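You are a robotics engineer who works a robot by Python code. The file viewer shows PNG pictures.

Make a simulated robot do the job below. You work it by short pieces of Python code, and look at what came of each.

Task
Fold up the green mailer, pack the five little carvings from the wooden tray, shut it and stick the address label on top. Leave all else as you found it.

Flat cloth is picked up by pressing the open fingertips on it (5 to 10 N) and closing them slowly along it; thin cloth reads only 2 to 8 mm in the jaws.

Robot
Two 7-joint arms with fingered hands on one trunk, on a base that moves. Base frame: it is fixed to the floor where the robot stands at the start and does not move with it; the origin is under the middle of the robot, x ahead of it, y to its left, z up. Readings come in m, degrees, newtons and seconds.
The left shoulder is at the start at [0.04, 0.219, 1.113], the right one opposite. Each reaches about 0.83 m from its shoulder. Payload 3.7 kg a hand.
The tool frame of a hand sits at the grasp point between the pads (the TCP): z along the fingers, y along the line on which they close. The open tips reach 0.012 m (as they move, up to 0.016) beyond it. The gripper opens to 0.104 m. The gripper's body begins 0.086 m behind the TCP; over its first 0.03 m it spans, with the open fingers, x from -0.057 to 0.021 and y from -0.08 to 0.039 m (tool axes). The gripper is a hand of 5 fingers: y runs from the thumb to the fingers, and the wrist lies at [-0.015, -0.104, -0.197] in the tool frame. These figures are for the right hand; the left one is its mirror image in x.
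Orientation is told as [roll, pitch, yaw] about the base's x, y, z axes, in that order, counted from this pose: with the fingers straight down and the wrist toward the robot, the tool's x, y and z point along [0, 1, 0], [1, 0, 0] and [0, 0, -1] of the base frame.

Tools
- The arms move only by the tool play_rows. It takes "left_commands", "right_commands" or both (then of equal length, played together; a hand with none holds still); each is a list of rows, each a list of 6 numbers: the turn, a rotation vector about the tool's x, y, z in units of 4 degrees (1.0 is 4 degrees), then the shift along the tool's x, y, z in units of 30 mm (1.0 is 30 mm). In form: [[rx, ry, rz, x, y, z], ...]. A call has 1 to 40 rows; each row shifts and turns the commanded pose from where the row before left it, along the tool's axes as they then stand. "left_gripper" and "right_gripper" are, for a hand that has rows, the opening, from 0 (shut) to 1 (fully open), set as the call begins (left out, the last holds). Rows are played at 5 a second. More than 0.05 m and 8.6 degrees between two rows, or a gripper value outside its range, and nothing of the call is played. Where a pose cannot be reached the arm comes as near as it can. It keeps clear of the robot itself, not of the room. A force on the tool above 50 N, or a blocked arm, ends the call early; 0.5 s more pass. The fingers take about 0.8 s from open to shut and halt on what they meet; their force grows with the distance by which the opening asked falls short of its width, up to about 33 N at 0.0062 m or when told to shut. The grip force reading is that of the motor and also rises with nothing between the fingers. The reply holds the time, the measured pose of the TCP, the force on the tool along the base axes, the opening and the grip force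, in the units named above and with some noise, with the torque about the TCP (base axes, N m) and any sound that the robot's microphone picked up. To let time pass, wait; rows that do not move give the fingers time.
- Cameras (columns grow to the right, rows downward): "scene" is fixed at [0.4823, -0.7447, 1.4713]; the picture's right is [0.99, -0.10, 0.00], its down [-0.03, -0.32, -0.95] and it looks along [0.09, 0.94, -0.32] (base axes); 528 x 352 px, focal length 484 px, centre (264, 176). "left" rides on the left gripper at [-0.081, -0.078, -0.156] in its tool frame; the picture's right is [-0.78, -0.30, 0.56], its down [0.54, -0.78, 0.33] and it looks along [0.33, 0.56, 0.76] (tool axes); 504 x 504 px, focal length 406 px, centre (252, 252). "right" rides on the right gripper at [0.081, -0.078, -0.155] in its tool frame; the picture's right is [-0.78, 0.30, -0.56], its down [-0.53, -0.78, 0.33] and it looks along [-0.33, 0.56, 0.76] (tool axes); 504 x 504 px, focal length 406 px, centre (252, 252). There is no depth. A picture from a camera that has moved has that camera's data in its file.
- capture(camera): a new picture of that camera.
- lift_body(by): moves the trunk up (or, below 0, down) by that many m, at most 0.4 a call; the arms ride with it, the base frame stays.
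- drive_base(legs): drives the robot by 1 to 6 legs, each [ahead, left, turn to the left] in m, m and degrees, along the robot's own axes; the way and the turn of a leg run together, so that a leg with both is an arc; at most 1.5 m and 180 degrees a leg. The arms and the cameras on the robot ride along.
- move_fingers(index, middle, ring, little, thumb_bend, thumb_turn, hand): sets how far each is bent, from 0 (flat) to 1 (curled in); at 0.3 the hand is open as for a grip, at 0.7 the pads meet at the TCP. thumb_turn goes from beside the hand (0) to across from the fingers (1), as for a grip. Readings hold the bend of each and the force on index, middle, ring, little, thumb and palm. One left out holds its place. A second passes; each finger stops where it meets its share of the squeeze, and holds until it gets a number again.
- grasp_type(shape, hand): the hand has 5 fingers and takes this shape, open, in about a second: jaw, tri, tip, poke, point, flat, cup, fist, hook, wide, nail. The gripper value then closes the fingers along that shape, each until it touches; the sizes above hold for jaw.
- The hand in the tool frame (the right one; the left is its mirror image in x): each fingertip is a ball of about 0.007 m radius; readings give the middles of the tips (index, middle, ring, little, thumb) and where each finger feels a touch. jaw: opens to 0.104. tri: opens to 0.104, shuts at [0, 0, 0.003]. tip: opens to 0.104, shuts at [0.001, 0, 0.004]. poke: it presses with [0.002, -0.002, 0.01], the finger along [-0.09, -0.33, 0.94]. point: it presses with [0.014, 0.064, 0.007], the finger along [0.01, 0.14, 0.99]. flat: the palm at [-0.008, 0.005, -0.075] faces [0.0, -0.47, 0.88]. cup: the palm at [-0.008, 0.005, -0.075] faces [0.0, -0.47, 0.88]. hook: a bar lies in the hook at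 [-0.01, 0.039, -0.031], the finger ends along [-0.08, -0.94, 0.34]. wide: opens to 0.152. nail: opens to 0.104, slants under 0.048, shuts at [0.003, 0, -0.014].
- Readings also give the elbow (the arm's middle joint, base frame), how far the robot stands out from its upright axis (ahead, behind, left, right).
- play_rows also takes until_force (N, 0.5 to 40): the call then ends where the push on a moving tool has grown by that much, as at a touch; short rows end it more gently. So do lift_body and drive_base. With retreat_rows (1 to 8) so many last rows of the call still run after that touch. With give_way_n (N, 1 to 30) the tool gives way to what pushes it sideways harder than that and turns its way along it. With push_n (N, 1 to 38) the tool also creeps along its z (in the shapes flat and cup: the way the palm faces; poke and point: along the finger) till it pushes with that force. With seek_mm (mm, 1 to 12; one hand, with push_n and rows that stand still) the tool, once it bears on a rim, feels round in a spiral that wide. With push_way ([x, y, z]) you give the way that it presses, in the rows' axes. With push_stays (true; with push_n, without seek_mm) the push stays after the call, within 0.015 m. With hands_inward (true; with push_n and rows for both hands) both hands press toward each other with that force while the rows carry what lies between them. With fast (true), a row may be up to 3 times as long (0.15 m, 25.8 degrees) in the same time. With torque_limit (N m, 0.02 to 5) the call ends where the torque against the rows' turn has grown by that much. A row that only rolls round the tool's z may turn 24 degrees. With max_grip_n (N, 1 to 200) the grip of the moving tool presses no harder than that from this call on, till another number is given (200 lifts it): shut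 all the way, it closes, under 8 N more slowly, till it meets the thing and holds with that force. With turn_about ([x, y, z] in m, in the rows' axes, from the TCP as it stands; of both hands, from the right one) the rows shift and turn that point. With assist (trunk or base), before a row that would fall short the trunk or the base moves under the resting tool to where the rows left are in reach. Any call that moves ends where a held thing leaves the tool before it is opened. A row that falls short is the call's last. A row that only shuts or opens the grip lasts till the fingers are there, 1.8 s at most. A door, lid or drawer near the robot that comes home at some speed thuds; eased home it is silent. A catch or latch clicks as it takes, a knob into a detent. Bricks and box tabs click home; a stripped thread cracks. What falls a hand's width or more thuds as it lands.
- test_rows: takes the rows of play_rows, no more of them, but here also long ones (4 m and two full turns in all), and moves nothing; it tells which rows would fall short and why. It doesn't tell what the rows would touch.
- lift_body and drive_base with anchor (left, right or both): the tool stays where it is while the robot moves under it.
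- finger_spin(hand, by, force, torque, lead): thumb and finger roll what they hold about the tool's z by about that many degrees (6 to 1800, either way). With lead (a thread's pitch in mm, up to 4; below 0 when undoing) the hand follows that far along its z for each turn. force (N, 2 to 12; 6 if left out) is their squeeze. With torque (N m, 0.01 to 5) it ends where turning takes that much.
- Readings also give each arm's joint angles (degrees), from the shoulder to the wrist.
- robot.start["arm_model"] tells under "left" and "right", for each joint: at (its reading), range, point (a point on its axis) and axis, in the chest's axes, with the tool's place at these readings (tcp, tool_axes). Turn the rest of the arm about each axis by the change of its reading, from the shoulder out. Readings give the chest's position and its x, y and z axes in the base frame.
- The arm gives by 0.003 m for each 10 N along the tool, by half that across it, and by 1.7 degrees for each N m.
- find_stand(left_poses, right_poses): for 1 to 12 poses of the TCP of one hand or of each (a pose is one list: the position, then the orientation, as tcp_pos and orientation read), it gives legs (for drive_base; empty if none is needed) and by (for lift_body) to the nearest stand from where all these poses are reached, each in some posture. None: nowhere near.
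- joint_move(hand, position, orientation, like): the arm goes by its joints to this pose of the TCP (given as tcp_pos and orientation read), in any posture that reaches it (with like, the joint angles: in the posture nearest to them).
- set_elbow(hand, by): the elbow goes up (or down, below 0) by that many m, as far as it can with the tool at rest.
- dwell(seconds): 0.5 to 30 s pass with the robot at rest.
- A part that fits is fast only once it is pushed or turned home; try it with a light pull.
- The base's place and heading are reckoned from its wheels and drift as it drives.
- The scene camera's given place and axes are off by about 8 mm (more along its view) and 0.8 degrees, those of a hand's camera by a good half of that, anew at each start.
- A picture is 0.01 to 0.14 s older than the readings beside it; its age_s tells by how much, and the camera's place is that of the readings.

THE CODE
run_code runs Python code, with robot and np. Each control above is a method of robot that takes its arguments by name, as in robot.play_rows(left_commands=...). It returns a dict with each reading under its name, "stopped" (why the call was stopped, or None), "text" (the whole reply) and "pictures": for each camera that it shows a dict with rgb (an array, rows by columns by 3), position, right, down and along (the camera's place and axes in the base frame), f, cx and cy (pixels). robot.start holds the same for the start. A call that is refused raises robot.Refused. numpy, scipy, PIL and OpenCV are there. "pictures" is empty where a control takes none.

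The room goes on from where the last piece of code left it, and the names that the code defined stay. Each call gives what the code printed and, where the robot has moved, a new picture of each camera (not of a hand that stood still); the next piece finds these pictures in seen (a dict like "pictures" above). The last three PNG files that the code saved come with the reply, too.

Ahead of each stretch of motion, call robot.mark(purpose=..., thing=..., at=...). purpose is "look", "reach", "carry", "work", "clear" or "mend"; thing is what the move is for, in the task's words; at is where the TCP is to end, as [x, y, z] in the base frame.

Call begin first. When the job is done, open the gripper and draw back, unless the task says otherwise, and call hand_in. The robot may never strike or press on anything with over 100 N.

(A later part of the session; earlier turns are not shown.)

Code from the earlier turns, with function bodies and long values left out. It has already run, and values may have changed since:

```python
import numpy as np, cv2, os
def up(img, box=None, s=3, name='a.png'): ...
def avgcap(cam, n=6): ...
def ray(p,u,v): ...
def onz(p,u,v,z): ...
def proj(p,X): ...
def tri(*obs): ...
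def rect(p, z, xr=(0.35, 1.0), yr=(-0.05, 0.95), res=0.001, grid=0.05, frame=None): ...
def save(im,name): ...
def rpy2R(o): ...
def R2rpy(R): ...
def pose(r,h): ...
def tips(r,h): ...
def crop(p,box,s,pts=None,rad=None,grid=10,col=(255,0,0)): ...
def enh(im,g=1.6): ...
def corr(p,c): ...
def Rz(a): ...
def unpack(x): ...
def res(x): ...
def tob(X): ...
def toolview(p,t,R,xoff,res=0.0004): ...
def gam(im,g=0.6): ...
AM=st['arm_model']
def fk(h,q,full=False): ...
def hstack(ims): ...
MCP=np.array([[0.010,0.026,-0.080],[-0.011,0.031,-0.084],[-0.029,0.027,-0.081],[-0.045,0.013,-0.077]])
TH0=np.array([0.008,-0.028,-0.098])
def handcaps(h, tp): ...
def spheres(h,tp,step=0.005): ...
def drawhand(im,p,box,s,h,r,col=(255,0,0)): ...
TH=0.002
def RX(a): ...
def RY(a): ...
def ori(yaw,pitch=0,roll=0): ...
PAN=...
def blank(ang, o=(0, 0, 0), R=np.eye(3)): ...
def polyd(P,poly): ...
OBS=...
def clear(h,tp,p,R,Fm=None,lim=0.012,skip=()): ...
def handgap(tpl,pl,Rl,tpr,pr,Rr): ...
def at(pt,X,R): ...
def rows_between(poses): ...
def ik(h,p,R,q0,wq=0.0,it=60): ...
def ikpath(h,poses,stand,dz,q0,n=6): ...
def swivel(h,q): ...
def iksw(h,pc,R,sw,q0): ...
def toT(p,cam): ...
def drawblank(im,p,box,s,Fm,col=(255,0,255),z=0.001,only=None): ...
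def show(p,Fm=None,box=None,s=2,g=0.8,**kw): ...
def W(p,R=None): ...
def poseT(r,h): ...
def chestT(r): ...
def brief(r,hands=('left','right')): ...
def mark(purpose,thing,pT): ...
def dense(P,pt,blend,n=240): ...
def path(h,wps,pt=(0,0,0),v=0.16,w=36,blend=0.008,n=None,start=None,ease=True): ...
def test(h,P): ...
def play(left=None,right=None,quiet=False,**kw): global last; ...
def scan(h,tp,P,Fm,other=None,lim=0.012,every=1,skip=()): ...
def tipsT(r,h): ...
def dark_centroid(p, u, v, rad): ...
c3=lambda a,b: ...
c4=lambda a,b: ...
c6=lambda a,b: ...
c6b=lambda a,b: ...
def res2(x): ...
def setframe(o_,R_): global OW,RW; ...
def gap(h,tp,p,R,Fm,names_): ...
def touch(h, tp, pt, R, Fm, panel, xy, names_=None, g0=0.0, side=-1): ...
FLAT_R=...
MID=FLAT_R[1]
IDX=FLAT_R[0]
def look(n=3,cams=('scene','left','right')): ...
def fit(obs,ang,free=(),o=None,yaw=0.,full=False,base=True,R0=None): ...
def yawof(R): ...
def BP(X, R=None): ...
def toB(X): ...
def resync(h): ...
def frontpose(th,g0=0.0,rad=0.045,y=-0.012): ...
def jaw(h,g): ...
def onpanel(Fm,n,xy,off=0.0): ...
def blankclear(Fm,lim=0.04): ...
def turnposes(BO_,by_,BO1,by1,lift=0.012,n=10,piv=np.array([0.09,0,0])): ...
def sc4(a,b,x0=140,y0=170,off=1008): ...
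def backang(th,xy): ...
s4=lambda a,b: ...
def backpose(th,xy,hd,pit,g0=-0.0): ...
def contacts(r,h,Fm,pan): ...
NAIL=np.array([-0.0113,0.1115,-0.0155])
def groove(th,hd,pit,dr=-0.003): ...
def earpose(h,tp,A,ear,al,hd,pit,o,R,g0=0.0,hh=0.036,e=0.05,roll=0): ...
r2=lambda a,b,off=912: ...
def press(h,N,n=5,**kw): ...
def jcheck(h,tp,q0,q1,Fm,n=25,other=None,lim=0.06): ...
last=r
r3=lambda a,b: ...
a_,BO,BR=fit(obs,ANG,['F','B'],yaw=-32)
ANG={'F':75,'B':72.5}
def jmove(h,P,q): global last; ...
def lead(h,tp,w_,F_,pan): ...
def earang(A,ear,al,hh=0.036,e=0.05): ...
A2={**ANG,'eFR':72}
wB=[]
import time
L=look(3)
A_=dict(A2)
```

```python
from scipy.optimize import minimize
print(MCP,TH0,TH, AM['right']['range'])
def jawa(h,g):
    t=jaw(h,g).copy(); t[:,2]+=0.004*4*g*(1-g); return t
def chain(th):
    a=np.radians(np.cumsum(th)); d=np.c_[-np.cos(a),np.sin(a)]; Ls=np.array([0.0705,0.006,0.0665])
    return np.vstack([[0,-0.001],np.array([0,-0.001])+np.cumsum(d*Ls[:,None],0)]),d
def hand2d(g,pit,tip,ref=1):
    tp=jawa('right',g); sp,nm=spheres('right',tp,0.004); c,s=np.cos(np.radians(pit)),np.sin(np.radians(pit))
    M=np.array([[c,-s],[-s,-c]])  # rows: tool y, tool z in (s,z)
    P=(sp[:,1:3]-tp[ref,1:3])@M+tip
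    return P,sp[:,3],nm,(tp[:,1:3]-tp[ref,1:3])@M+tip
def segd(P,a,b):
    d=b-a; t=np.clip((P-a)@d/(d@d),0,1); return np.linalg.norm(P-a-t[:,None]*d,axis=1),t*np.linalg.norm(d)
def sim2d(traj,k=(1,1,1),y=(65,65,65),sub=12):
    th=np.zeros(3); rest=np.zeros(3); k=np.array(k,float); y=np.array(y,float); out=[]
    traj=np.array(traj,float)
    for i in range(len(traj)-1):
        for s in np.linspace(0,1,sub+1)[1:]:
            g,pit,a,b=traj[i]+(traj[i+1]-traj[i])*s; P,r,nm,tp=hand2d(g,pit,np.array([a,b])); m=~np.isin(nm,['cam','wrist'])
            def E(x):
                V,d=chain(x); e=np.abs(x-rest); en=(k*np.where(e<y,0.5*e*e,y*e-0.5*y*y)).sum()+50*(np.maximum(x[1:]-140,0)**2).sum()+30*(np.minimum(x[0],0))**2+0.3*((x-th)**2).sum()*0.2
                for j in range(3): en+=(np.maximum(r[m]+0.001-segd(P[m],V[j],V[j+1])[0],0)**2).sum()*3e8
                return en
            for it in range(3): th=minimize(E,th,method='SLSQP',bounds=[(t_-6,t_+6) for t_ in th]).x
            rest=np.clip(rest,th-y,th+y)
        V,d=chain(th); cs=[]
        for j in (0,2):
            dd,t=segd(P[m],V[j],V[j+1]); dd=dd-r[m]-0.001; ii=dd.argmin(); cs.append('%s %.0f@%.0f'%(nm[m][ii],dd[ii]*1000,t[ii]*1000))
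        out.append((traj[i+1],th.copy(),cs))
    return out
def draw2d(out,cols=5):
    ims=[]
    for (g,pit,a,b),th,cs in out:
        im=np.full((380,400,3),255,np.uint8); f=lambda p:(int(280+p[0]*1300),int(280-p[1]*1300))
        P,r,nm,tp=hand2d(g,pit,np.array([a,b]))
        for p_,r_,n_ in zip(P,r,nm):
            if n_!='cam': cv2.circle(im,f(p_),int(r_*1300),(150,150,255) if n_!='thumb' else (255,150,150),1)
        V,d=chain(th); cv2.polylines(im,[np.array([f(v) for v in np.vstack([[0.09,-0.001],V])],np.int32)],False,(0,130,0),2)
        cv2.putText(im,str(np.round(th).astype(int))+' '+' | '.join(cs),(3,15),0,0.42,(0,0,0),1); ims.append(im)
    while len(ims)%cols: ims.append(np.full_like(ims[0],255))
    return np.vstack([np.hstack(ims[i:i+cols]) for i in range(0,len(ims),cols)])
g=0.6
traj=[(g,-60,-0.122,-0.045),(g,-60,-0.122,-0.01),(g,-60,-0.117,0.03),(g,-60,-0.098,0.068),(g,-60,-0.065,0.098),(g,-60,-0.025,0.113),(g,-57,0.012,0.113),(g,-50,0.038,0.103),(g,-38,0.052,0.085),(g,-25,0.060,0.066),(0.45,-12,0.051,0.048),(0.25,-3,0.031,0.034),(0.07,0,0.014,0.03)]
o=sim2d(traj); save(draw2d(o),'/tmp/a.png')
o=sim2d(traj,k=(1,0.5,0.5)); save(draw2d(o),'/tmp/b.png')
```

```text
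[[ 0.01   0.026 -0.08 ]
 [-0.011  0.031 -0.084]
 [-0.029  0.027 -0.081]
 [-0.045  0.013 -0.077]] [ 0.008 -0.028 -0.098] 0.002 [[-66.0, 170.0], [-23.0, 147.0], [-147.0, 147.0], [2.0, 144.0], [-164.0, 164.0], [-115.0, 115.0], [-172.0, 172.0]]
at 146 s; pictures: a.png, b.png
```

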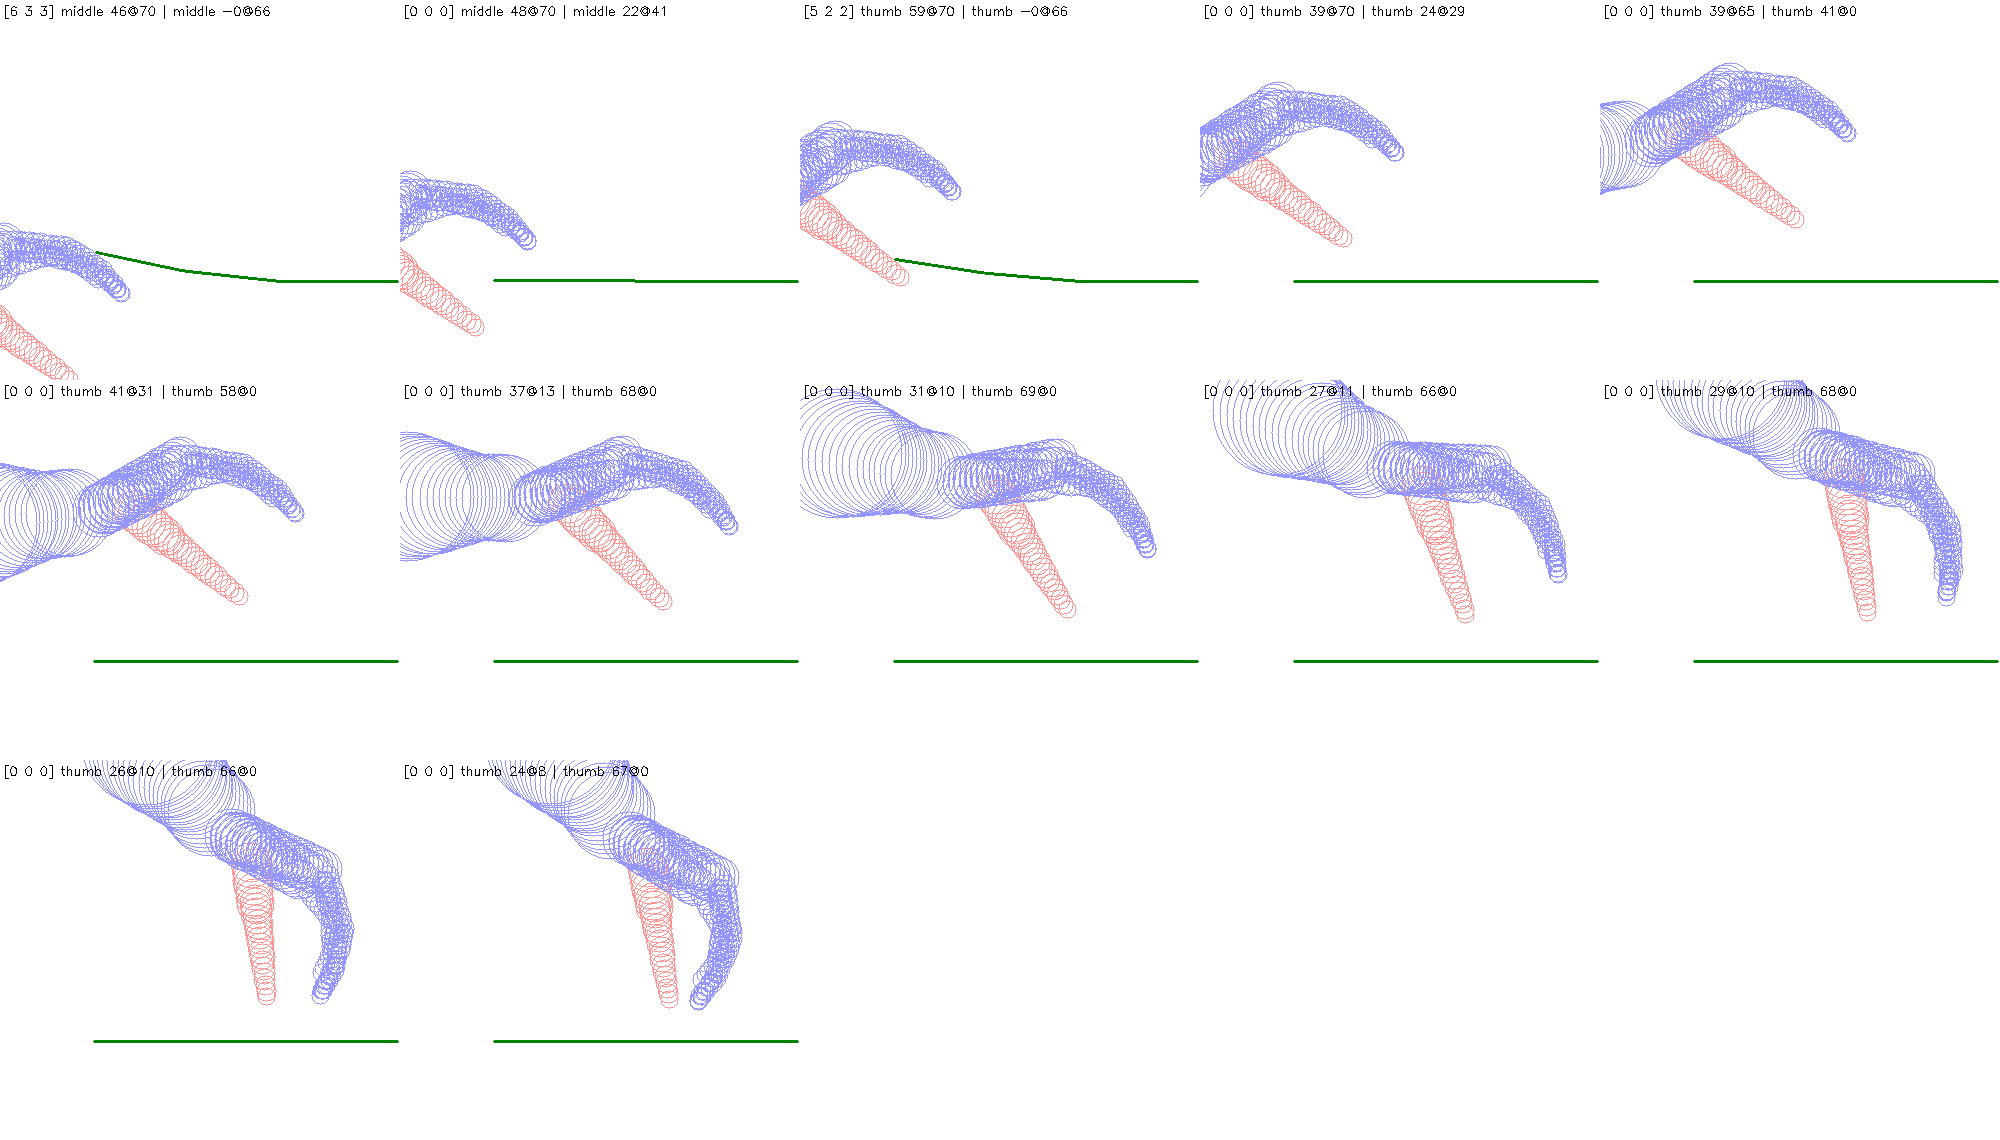

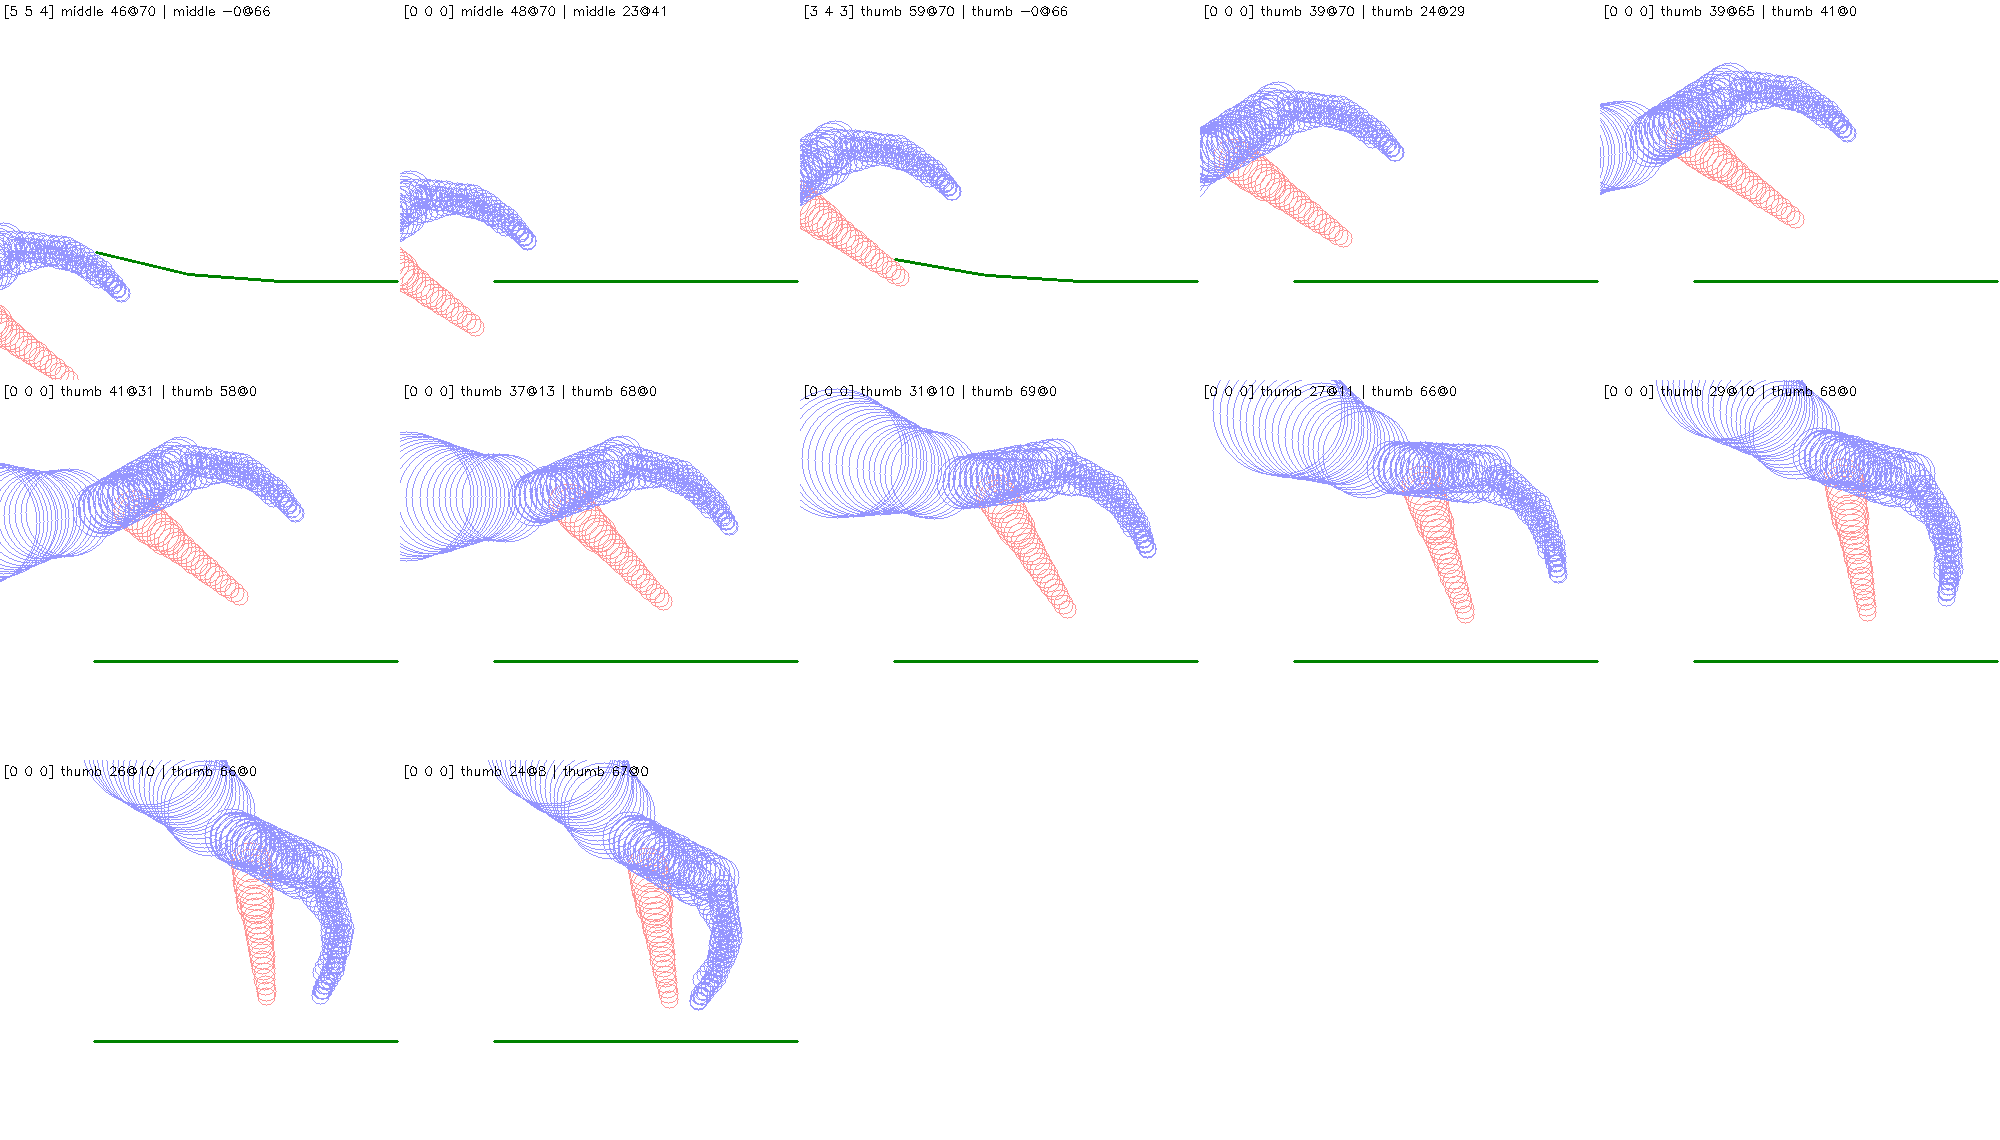

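```python
def touch2d(th,g,pit,dal):
    V,d=chain(np.array(th,float)); n=np.array([-d[2,1],d[2,0]]); n=n if False else np.array([-d[2,1],d[2,0]])
    # outer face normal: for the flat flap it points down
    off=0.06
    for _ in range(60):
        tip=V[2]+d[2]*dal+n*off; P,r,nm,tp=hand2d(g,pit,tip); m=np.isin(nm,['index','middle','ring','little'])
        gp=(segd(P[m],V[2],V[3])[0]-r[m]-0.001).min(); off-=gp
        if abs(gp)<5e-5: break
    return (g,pit,tip[0],tip[1])
g=0.65
cfg=[((0,0,0),-62,.030),((10,4,4),-62,.030),((22,9,8),-62,.032),((36,14,13),-62,.035),((52,20,19),-62,.038),((68,27,25),-62,.040),((82,30,28),-60,.041),((90,36,34),-52,.042),((90,48,45),-40,.043),((90,58,55),-30,.044)]
traj=[touch2d(th,g,p,d) for th,p,d in cfg]
traj=[(g,-62,traj[0][2],traj[0][3]-0.01)]+traj
traj+=[touch2d((90,68,66),0.45,-18,.044),touch2d((90,79,78),0.26,-8,.044),touch2d((90,90,90),0.07,0,.044)]
print(np.round(traj,3))
o=sim2d(traj); save(draw2d(o),'/tmp/a.png')
o=sim2d(traj,k=(1,0.5,0.5)); save(draw2d(o),'/tmp/b.png')
```

```text
[[  0.65  -62.     -0.106  -0.05 ]
 [  0.65  -62.     -0.106  -0.04 ]
 [  0.65  -62.     -0.111  -0.001]
 [  0.65  -62.     -0.103   0.039]
 [  0.65  -62.     -0.084   0.073]
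 [  0.65  -62.     -0.053   0.098]
 [  0.65  -62.     -0.013   0.109]
 [  0.65  -60.      0.019   0.107]
 [  0.65  -52.      0.04    0.096]
 [  0.65  -40.      0.048   0.079]
 [  0.65  -30.      0.049   0.063]
 [  0.45  -18.      0.043   0.047]
 [  0.26   -8.      0.03    0.033]
 [  0.07    0.      0.014   0.025]]
at 146 s; pictures: a.png, b.png
```

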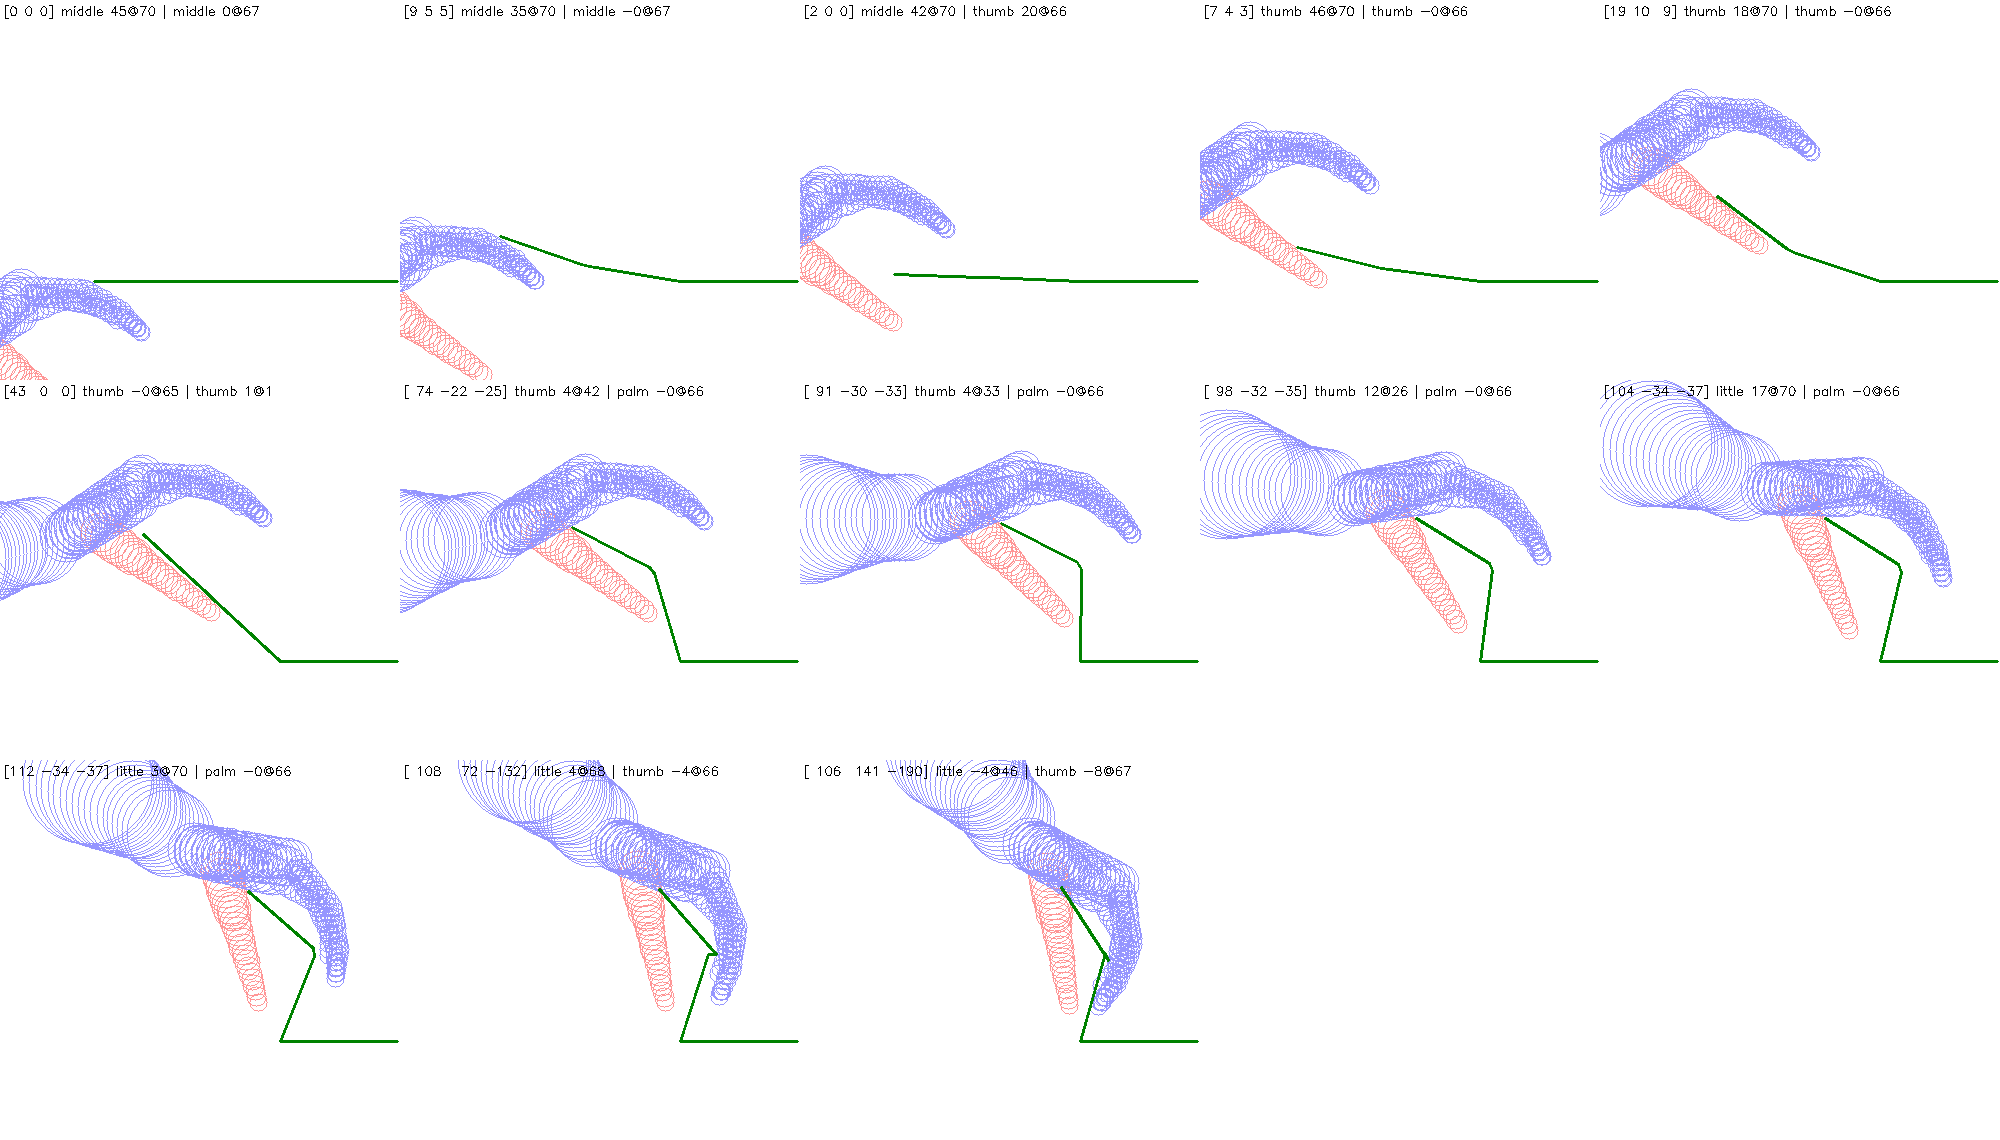

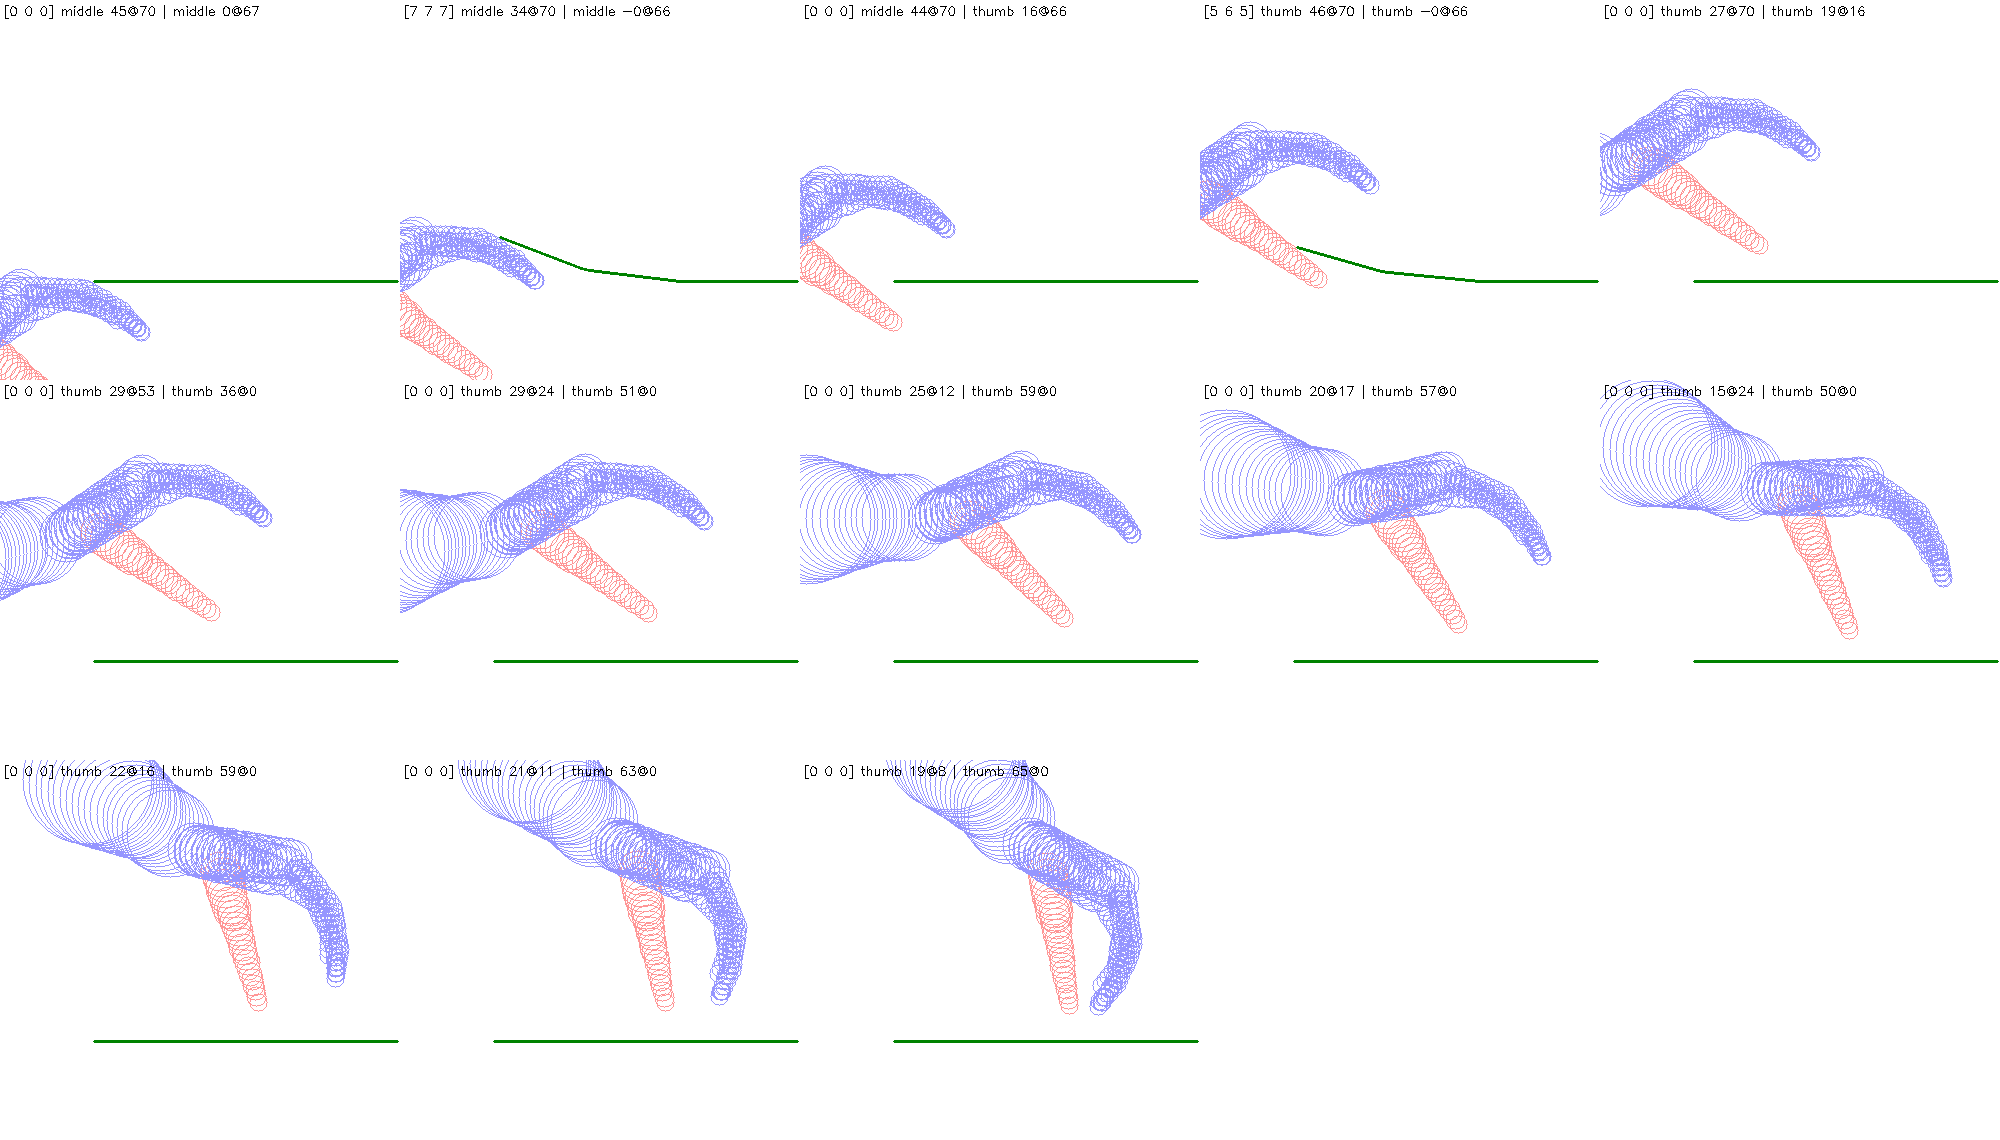

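```python
def sim2d(traj,k=(1,1,1),y=(65,65,65),step=0.002):
    th=np.zeros(3); rest=np.zeros(3); k=np.array(k,float); y=np.array(y,float); out=[]
    traj=np.array(traj,float)
    for i in range(len(traj)-1):
        sub=int(np.linalg.norm(traj[i+1,2:]-traj[i,2:])/step)+2
        for s in np.linspace(0,1,sub+1)[1:]:
            g,pit,a,b=traj[i]+(traj[i+1]-traj[i])*s; P,r,nm,tp=hand2d(g,pit,np.array([a,b])); m=np.isin(nm,['middle','thumb','index'])
            Pm,rm=P[m],r[m]
            def E(x):
                V,d=chain(x); e=np.abs(x-rest); en=(k*np.where(e<y,0.5*e*e,y*e-0.5*y*y)).sum()+50*(np.maximum(x[1:]-140,0)**2).sum()+30*(np.minimum(x[0],0))**2+0.3*((x-th)**2).sum()*0.2
                for j in range(3): en+=(np.maximum(rm+0.001-segd(Pm,V[j],V[j+1])[0],0)**2).sum()*1e9
                return en
            for it in range(3): th=minimize(E,th,method='L-BFGS-B',bounds=[(t_-1.2,t_+1.2) for t_ in th],options={'maxiter':15}).x
            rest=np.clip(rest,th-y,th+y)
        V,d=chain(th); cs=[]
        for j in (0,2):
            dd,t=segd(Pm,V[j],V[j+1]); dd=dd-rm-0.001; ii=dd.argmin(); cs.append('%s %.0f@%.0f'%(nm[m][ii][:2],dd[ii]*1000,t[ii]*1000))
        out.append((traj[i+1],th.copy(),cs))
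    return out
t0=time.time()
o=sim2d(traj); save(draw2d(o),'/tmp/a.png'); print(time.time()-t0)
o=sim2d(traj,k=(1,0.5,0.5)); save(draw2d(o),'/tmp/b.png')
```

```text
29.645241737365723
at 146 s; pictures: a.png, b.png
```

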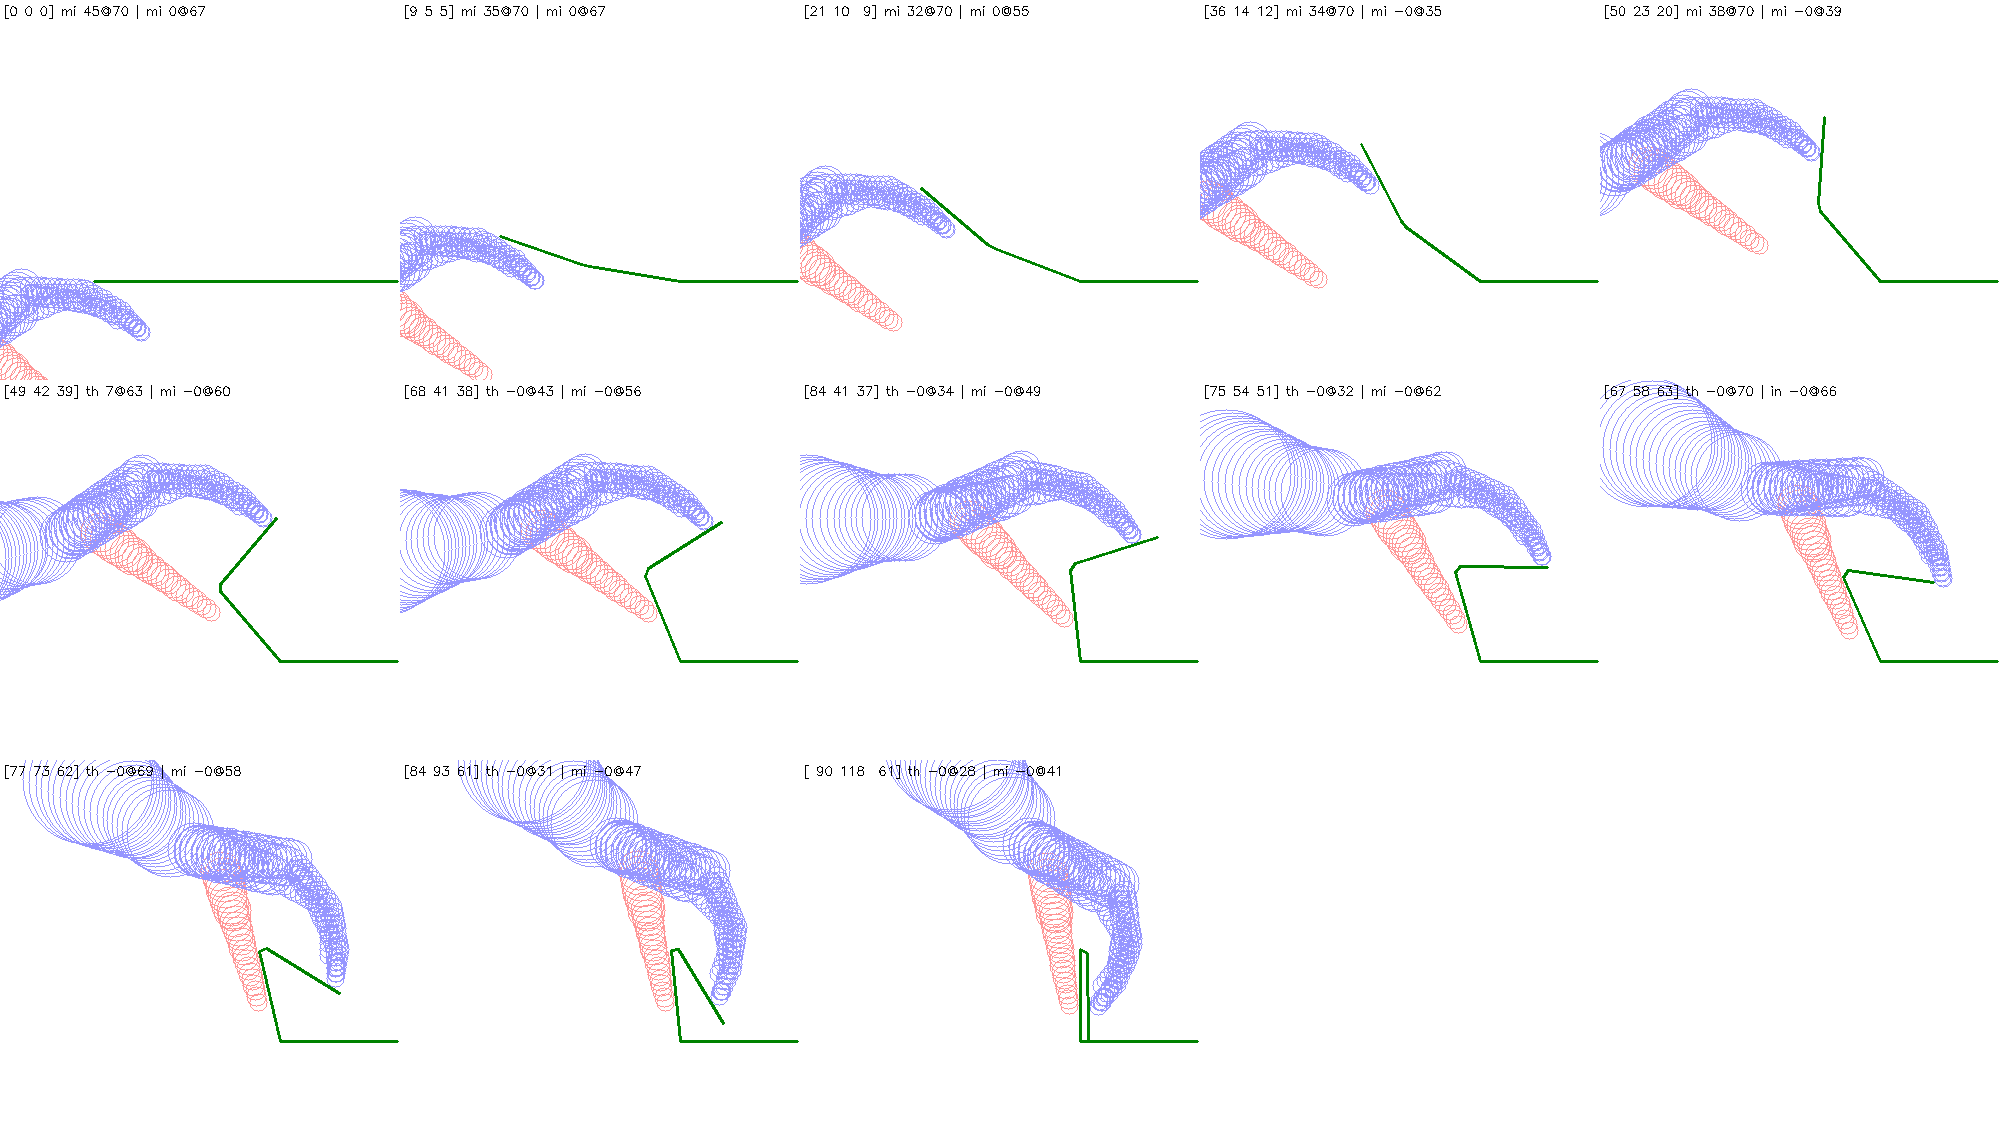

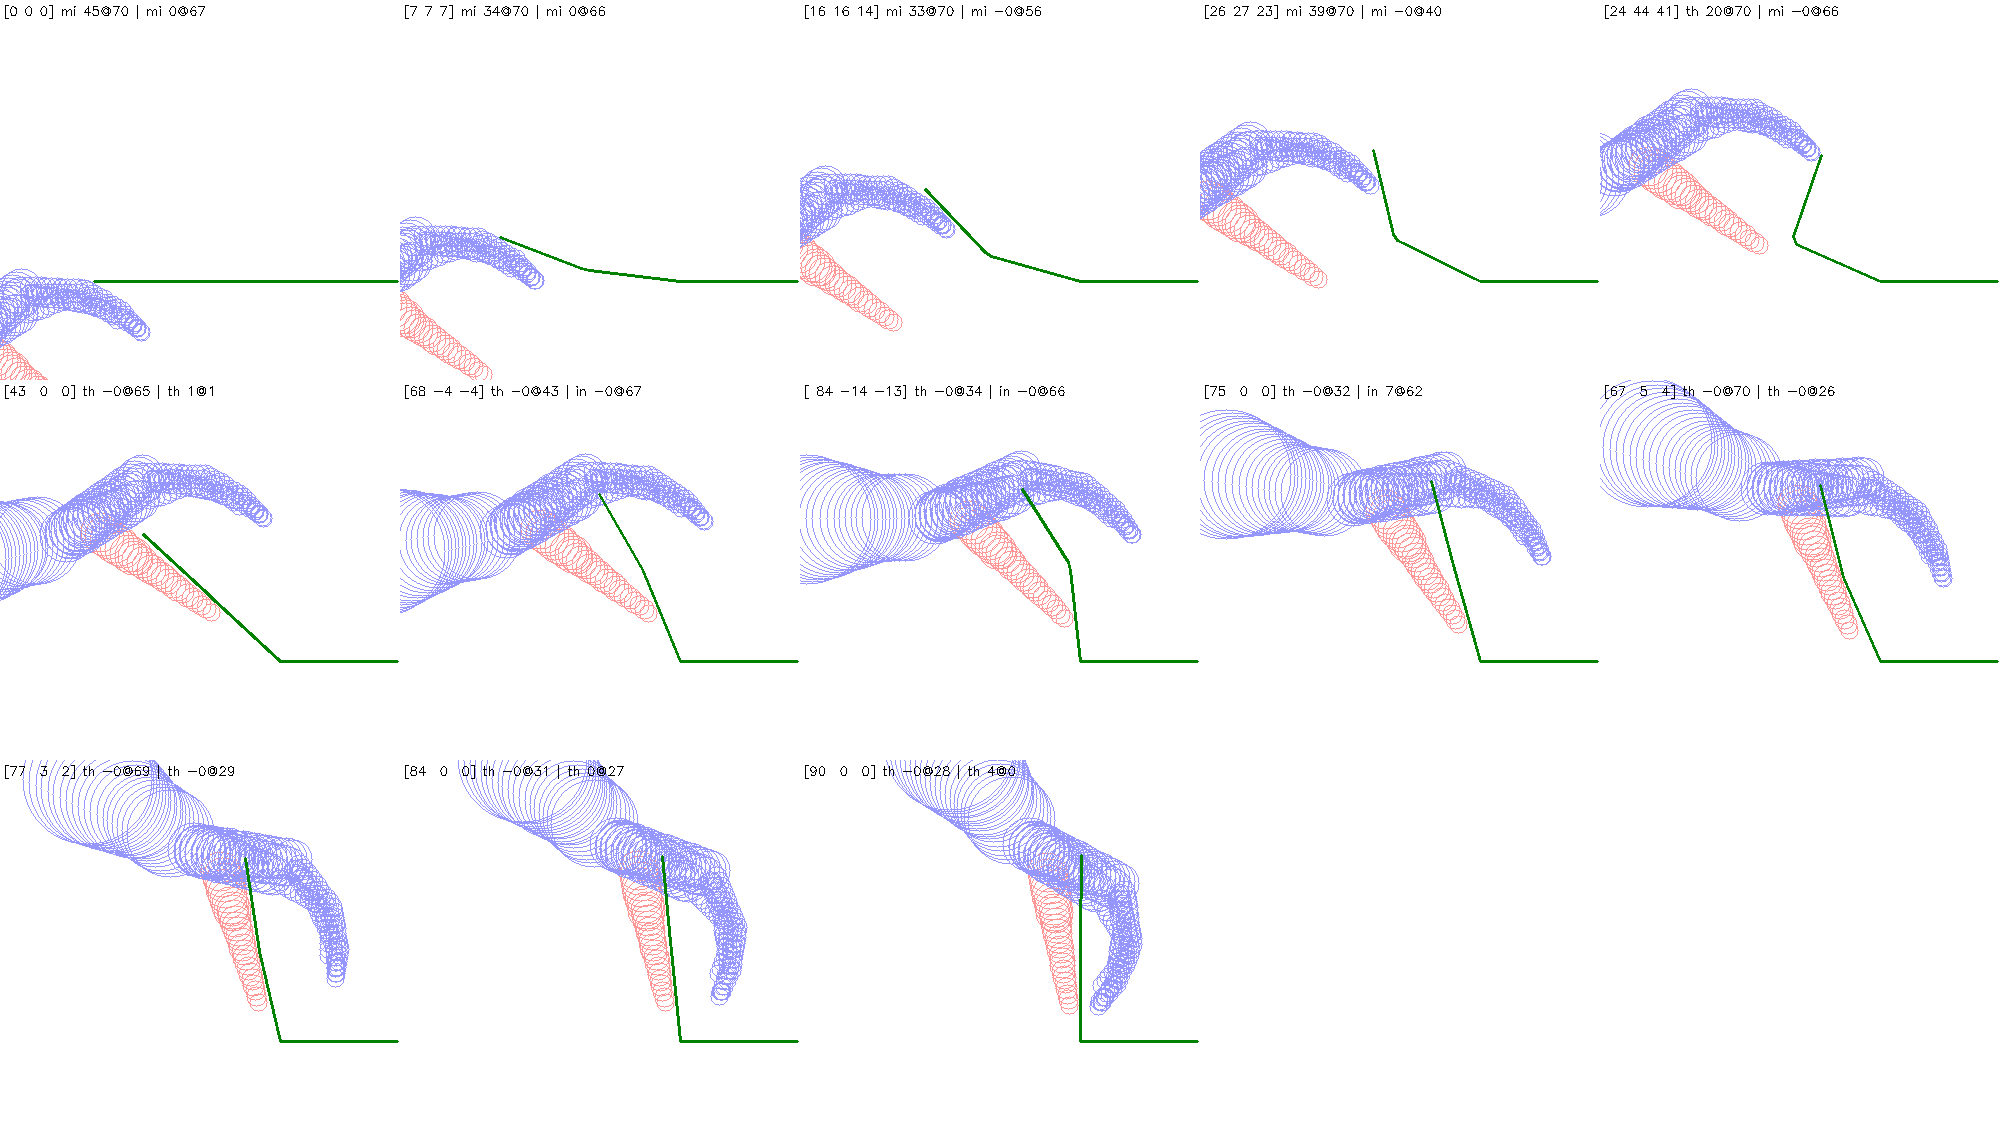

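```python
g=0.5
def bythumb(g,pit,th_pos):
    P,r,nm,tp=hand2d(g,pit,np.array(th_pos),ref=4); return (g,pit,tp[1,0],tp[1,1])
traj=[(g,-64,-0.106,-0.05),(g,-64,-0.106,-0.012),(g,-64,-0.100,0.015),(g,-64,-0.087,0.042),(g,-64,-0.066,0.066),(g,-64,-0.040,0.083),(g,-64,-0.010,0.092),(g,-62,0.012,0.097),bythumb(g,-52,(-0.011,0.043)),bythumb(g,-40,(-0.0095,0.045)),bythumb(g,-28,(-0.0095,0.045)),bythumb(g,-16,(-0.0105,0.044)),bythumb(0.32,-6,(-0.0105,0.040)),bythumb(0.2,0,(-0.0095,0.036)),bythumb(0.07,0,(-0.0085,0.034))]
print(np.round(traj,3))
o=sim2d(traj,step=0.0025); save(draw2d(o),'/tmp/a.png')
o=sim2d(traj,k=(1,0.5,0.5),step=0.0025); save(draw2d(o),'/tmp/b.png')
```

```text
[[  0.5   -64.     -0.106  -0.05 ]
 [  0.5   -64.     -0.106  -0.012]
 [  0.5   -64.     -0.1     0.015]
 [  0.5   -64.     -0.087   0.042]
 [  0.5   -64.     -0.066   0.066]
 [  0.5   -64.     -0.04    0.083]
 [  0.5   -64.     -0.01    0.092]
 [  0.5   -62.      0.012   0.097]
 [  0.5   -52.      0.031   0.095]
 [  0.5   -40.      0.043   0.087]
 [  0.5   -28.      0.05    0.075]
 [  0.5   -16.      0.054   0.061]
 [  0.32   -6.      0.038   0.044]
 [  0.2     0.      0.026   0.035]
 [  0.07    0.      0.014   0.033]]
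at 146 s; pictures: a.png, b.png
```

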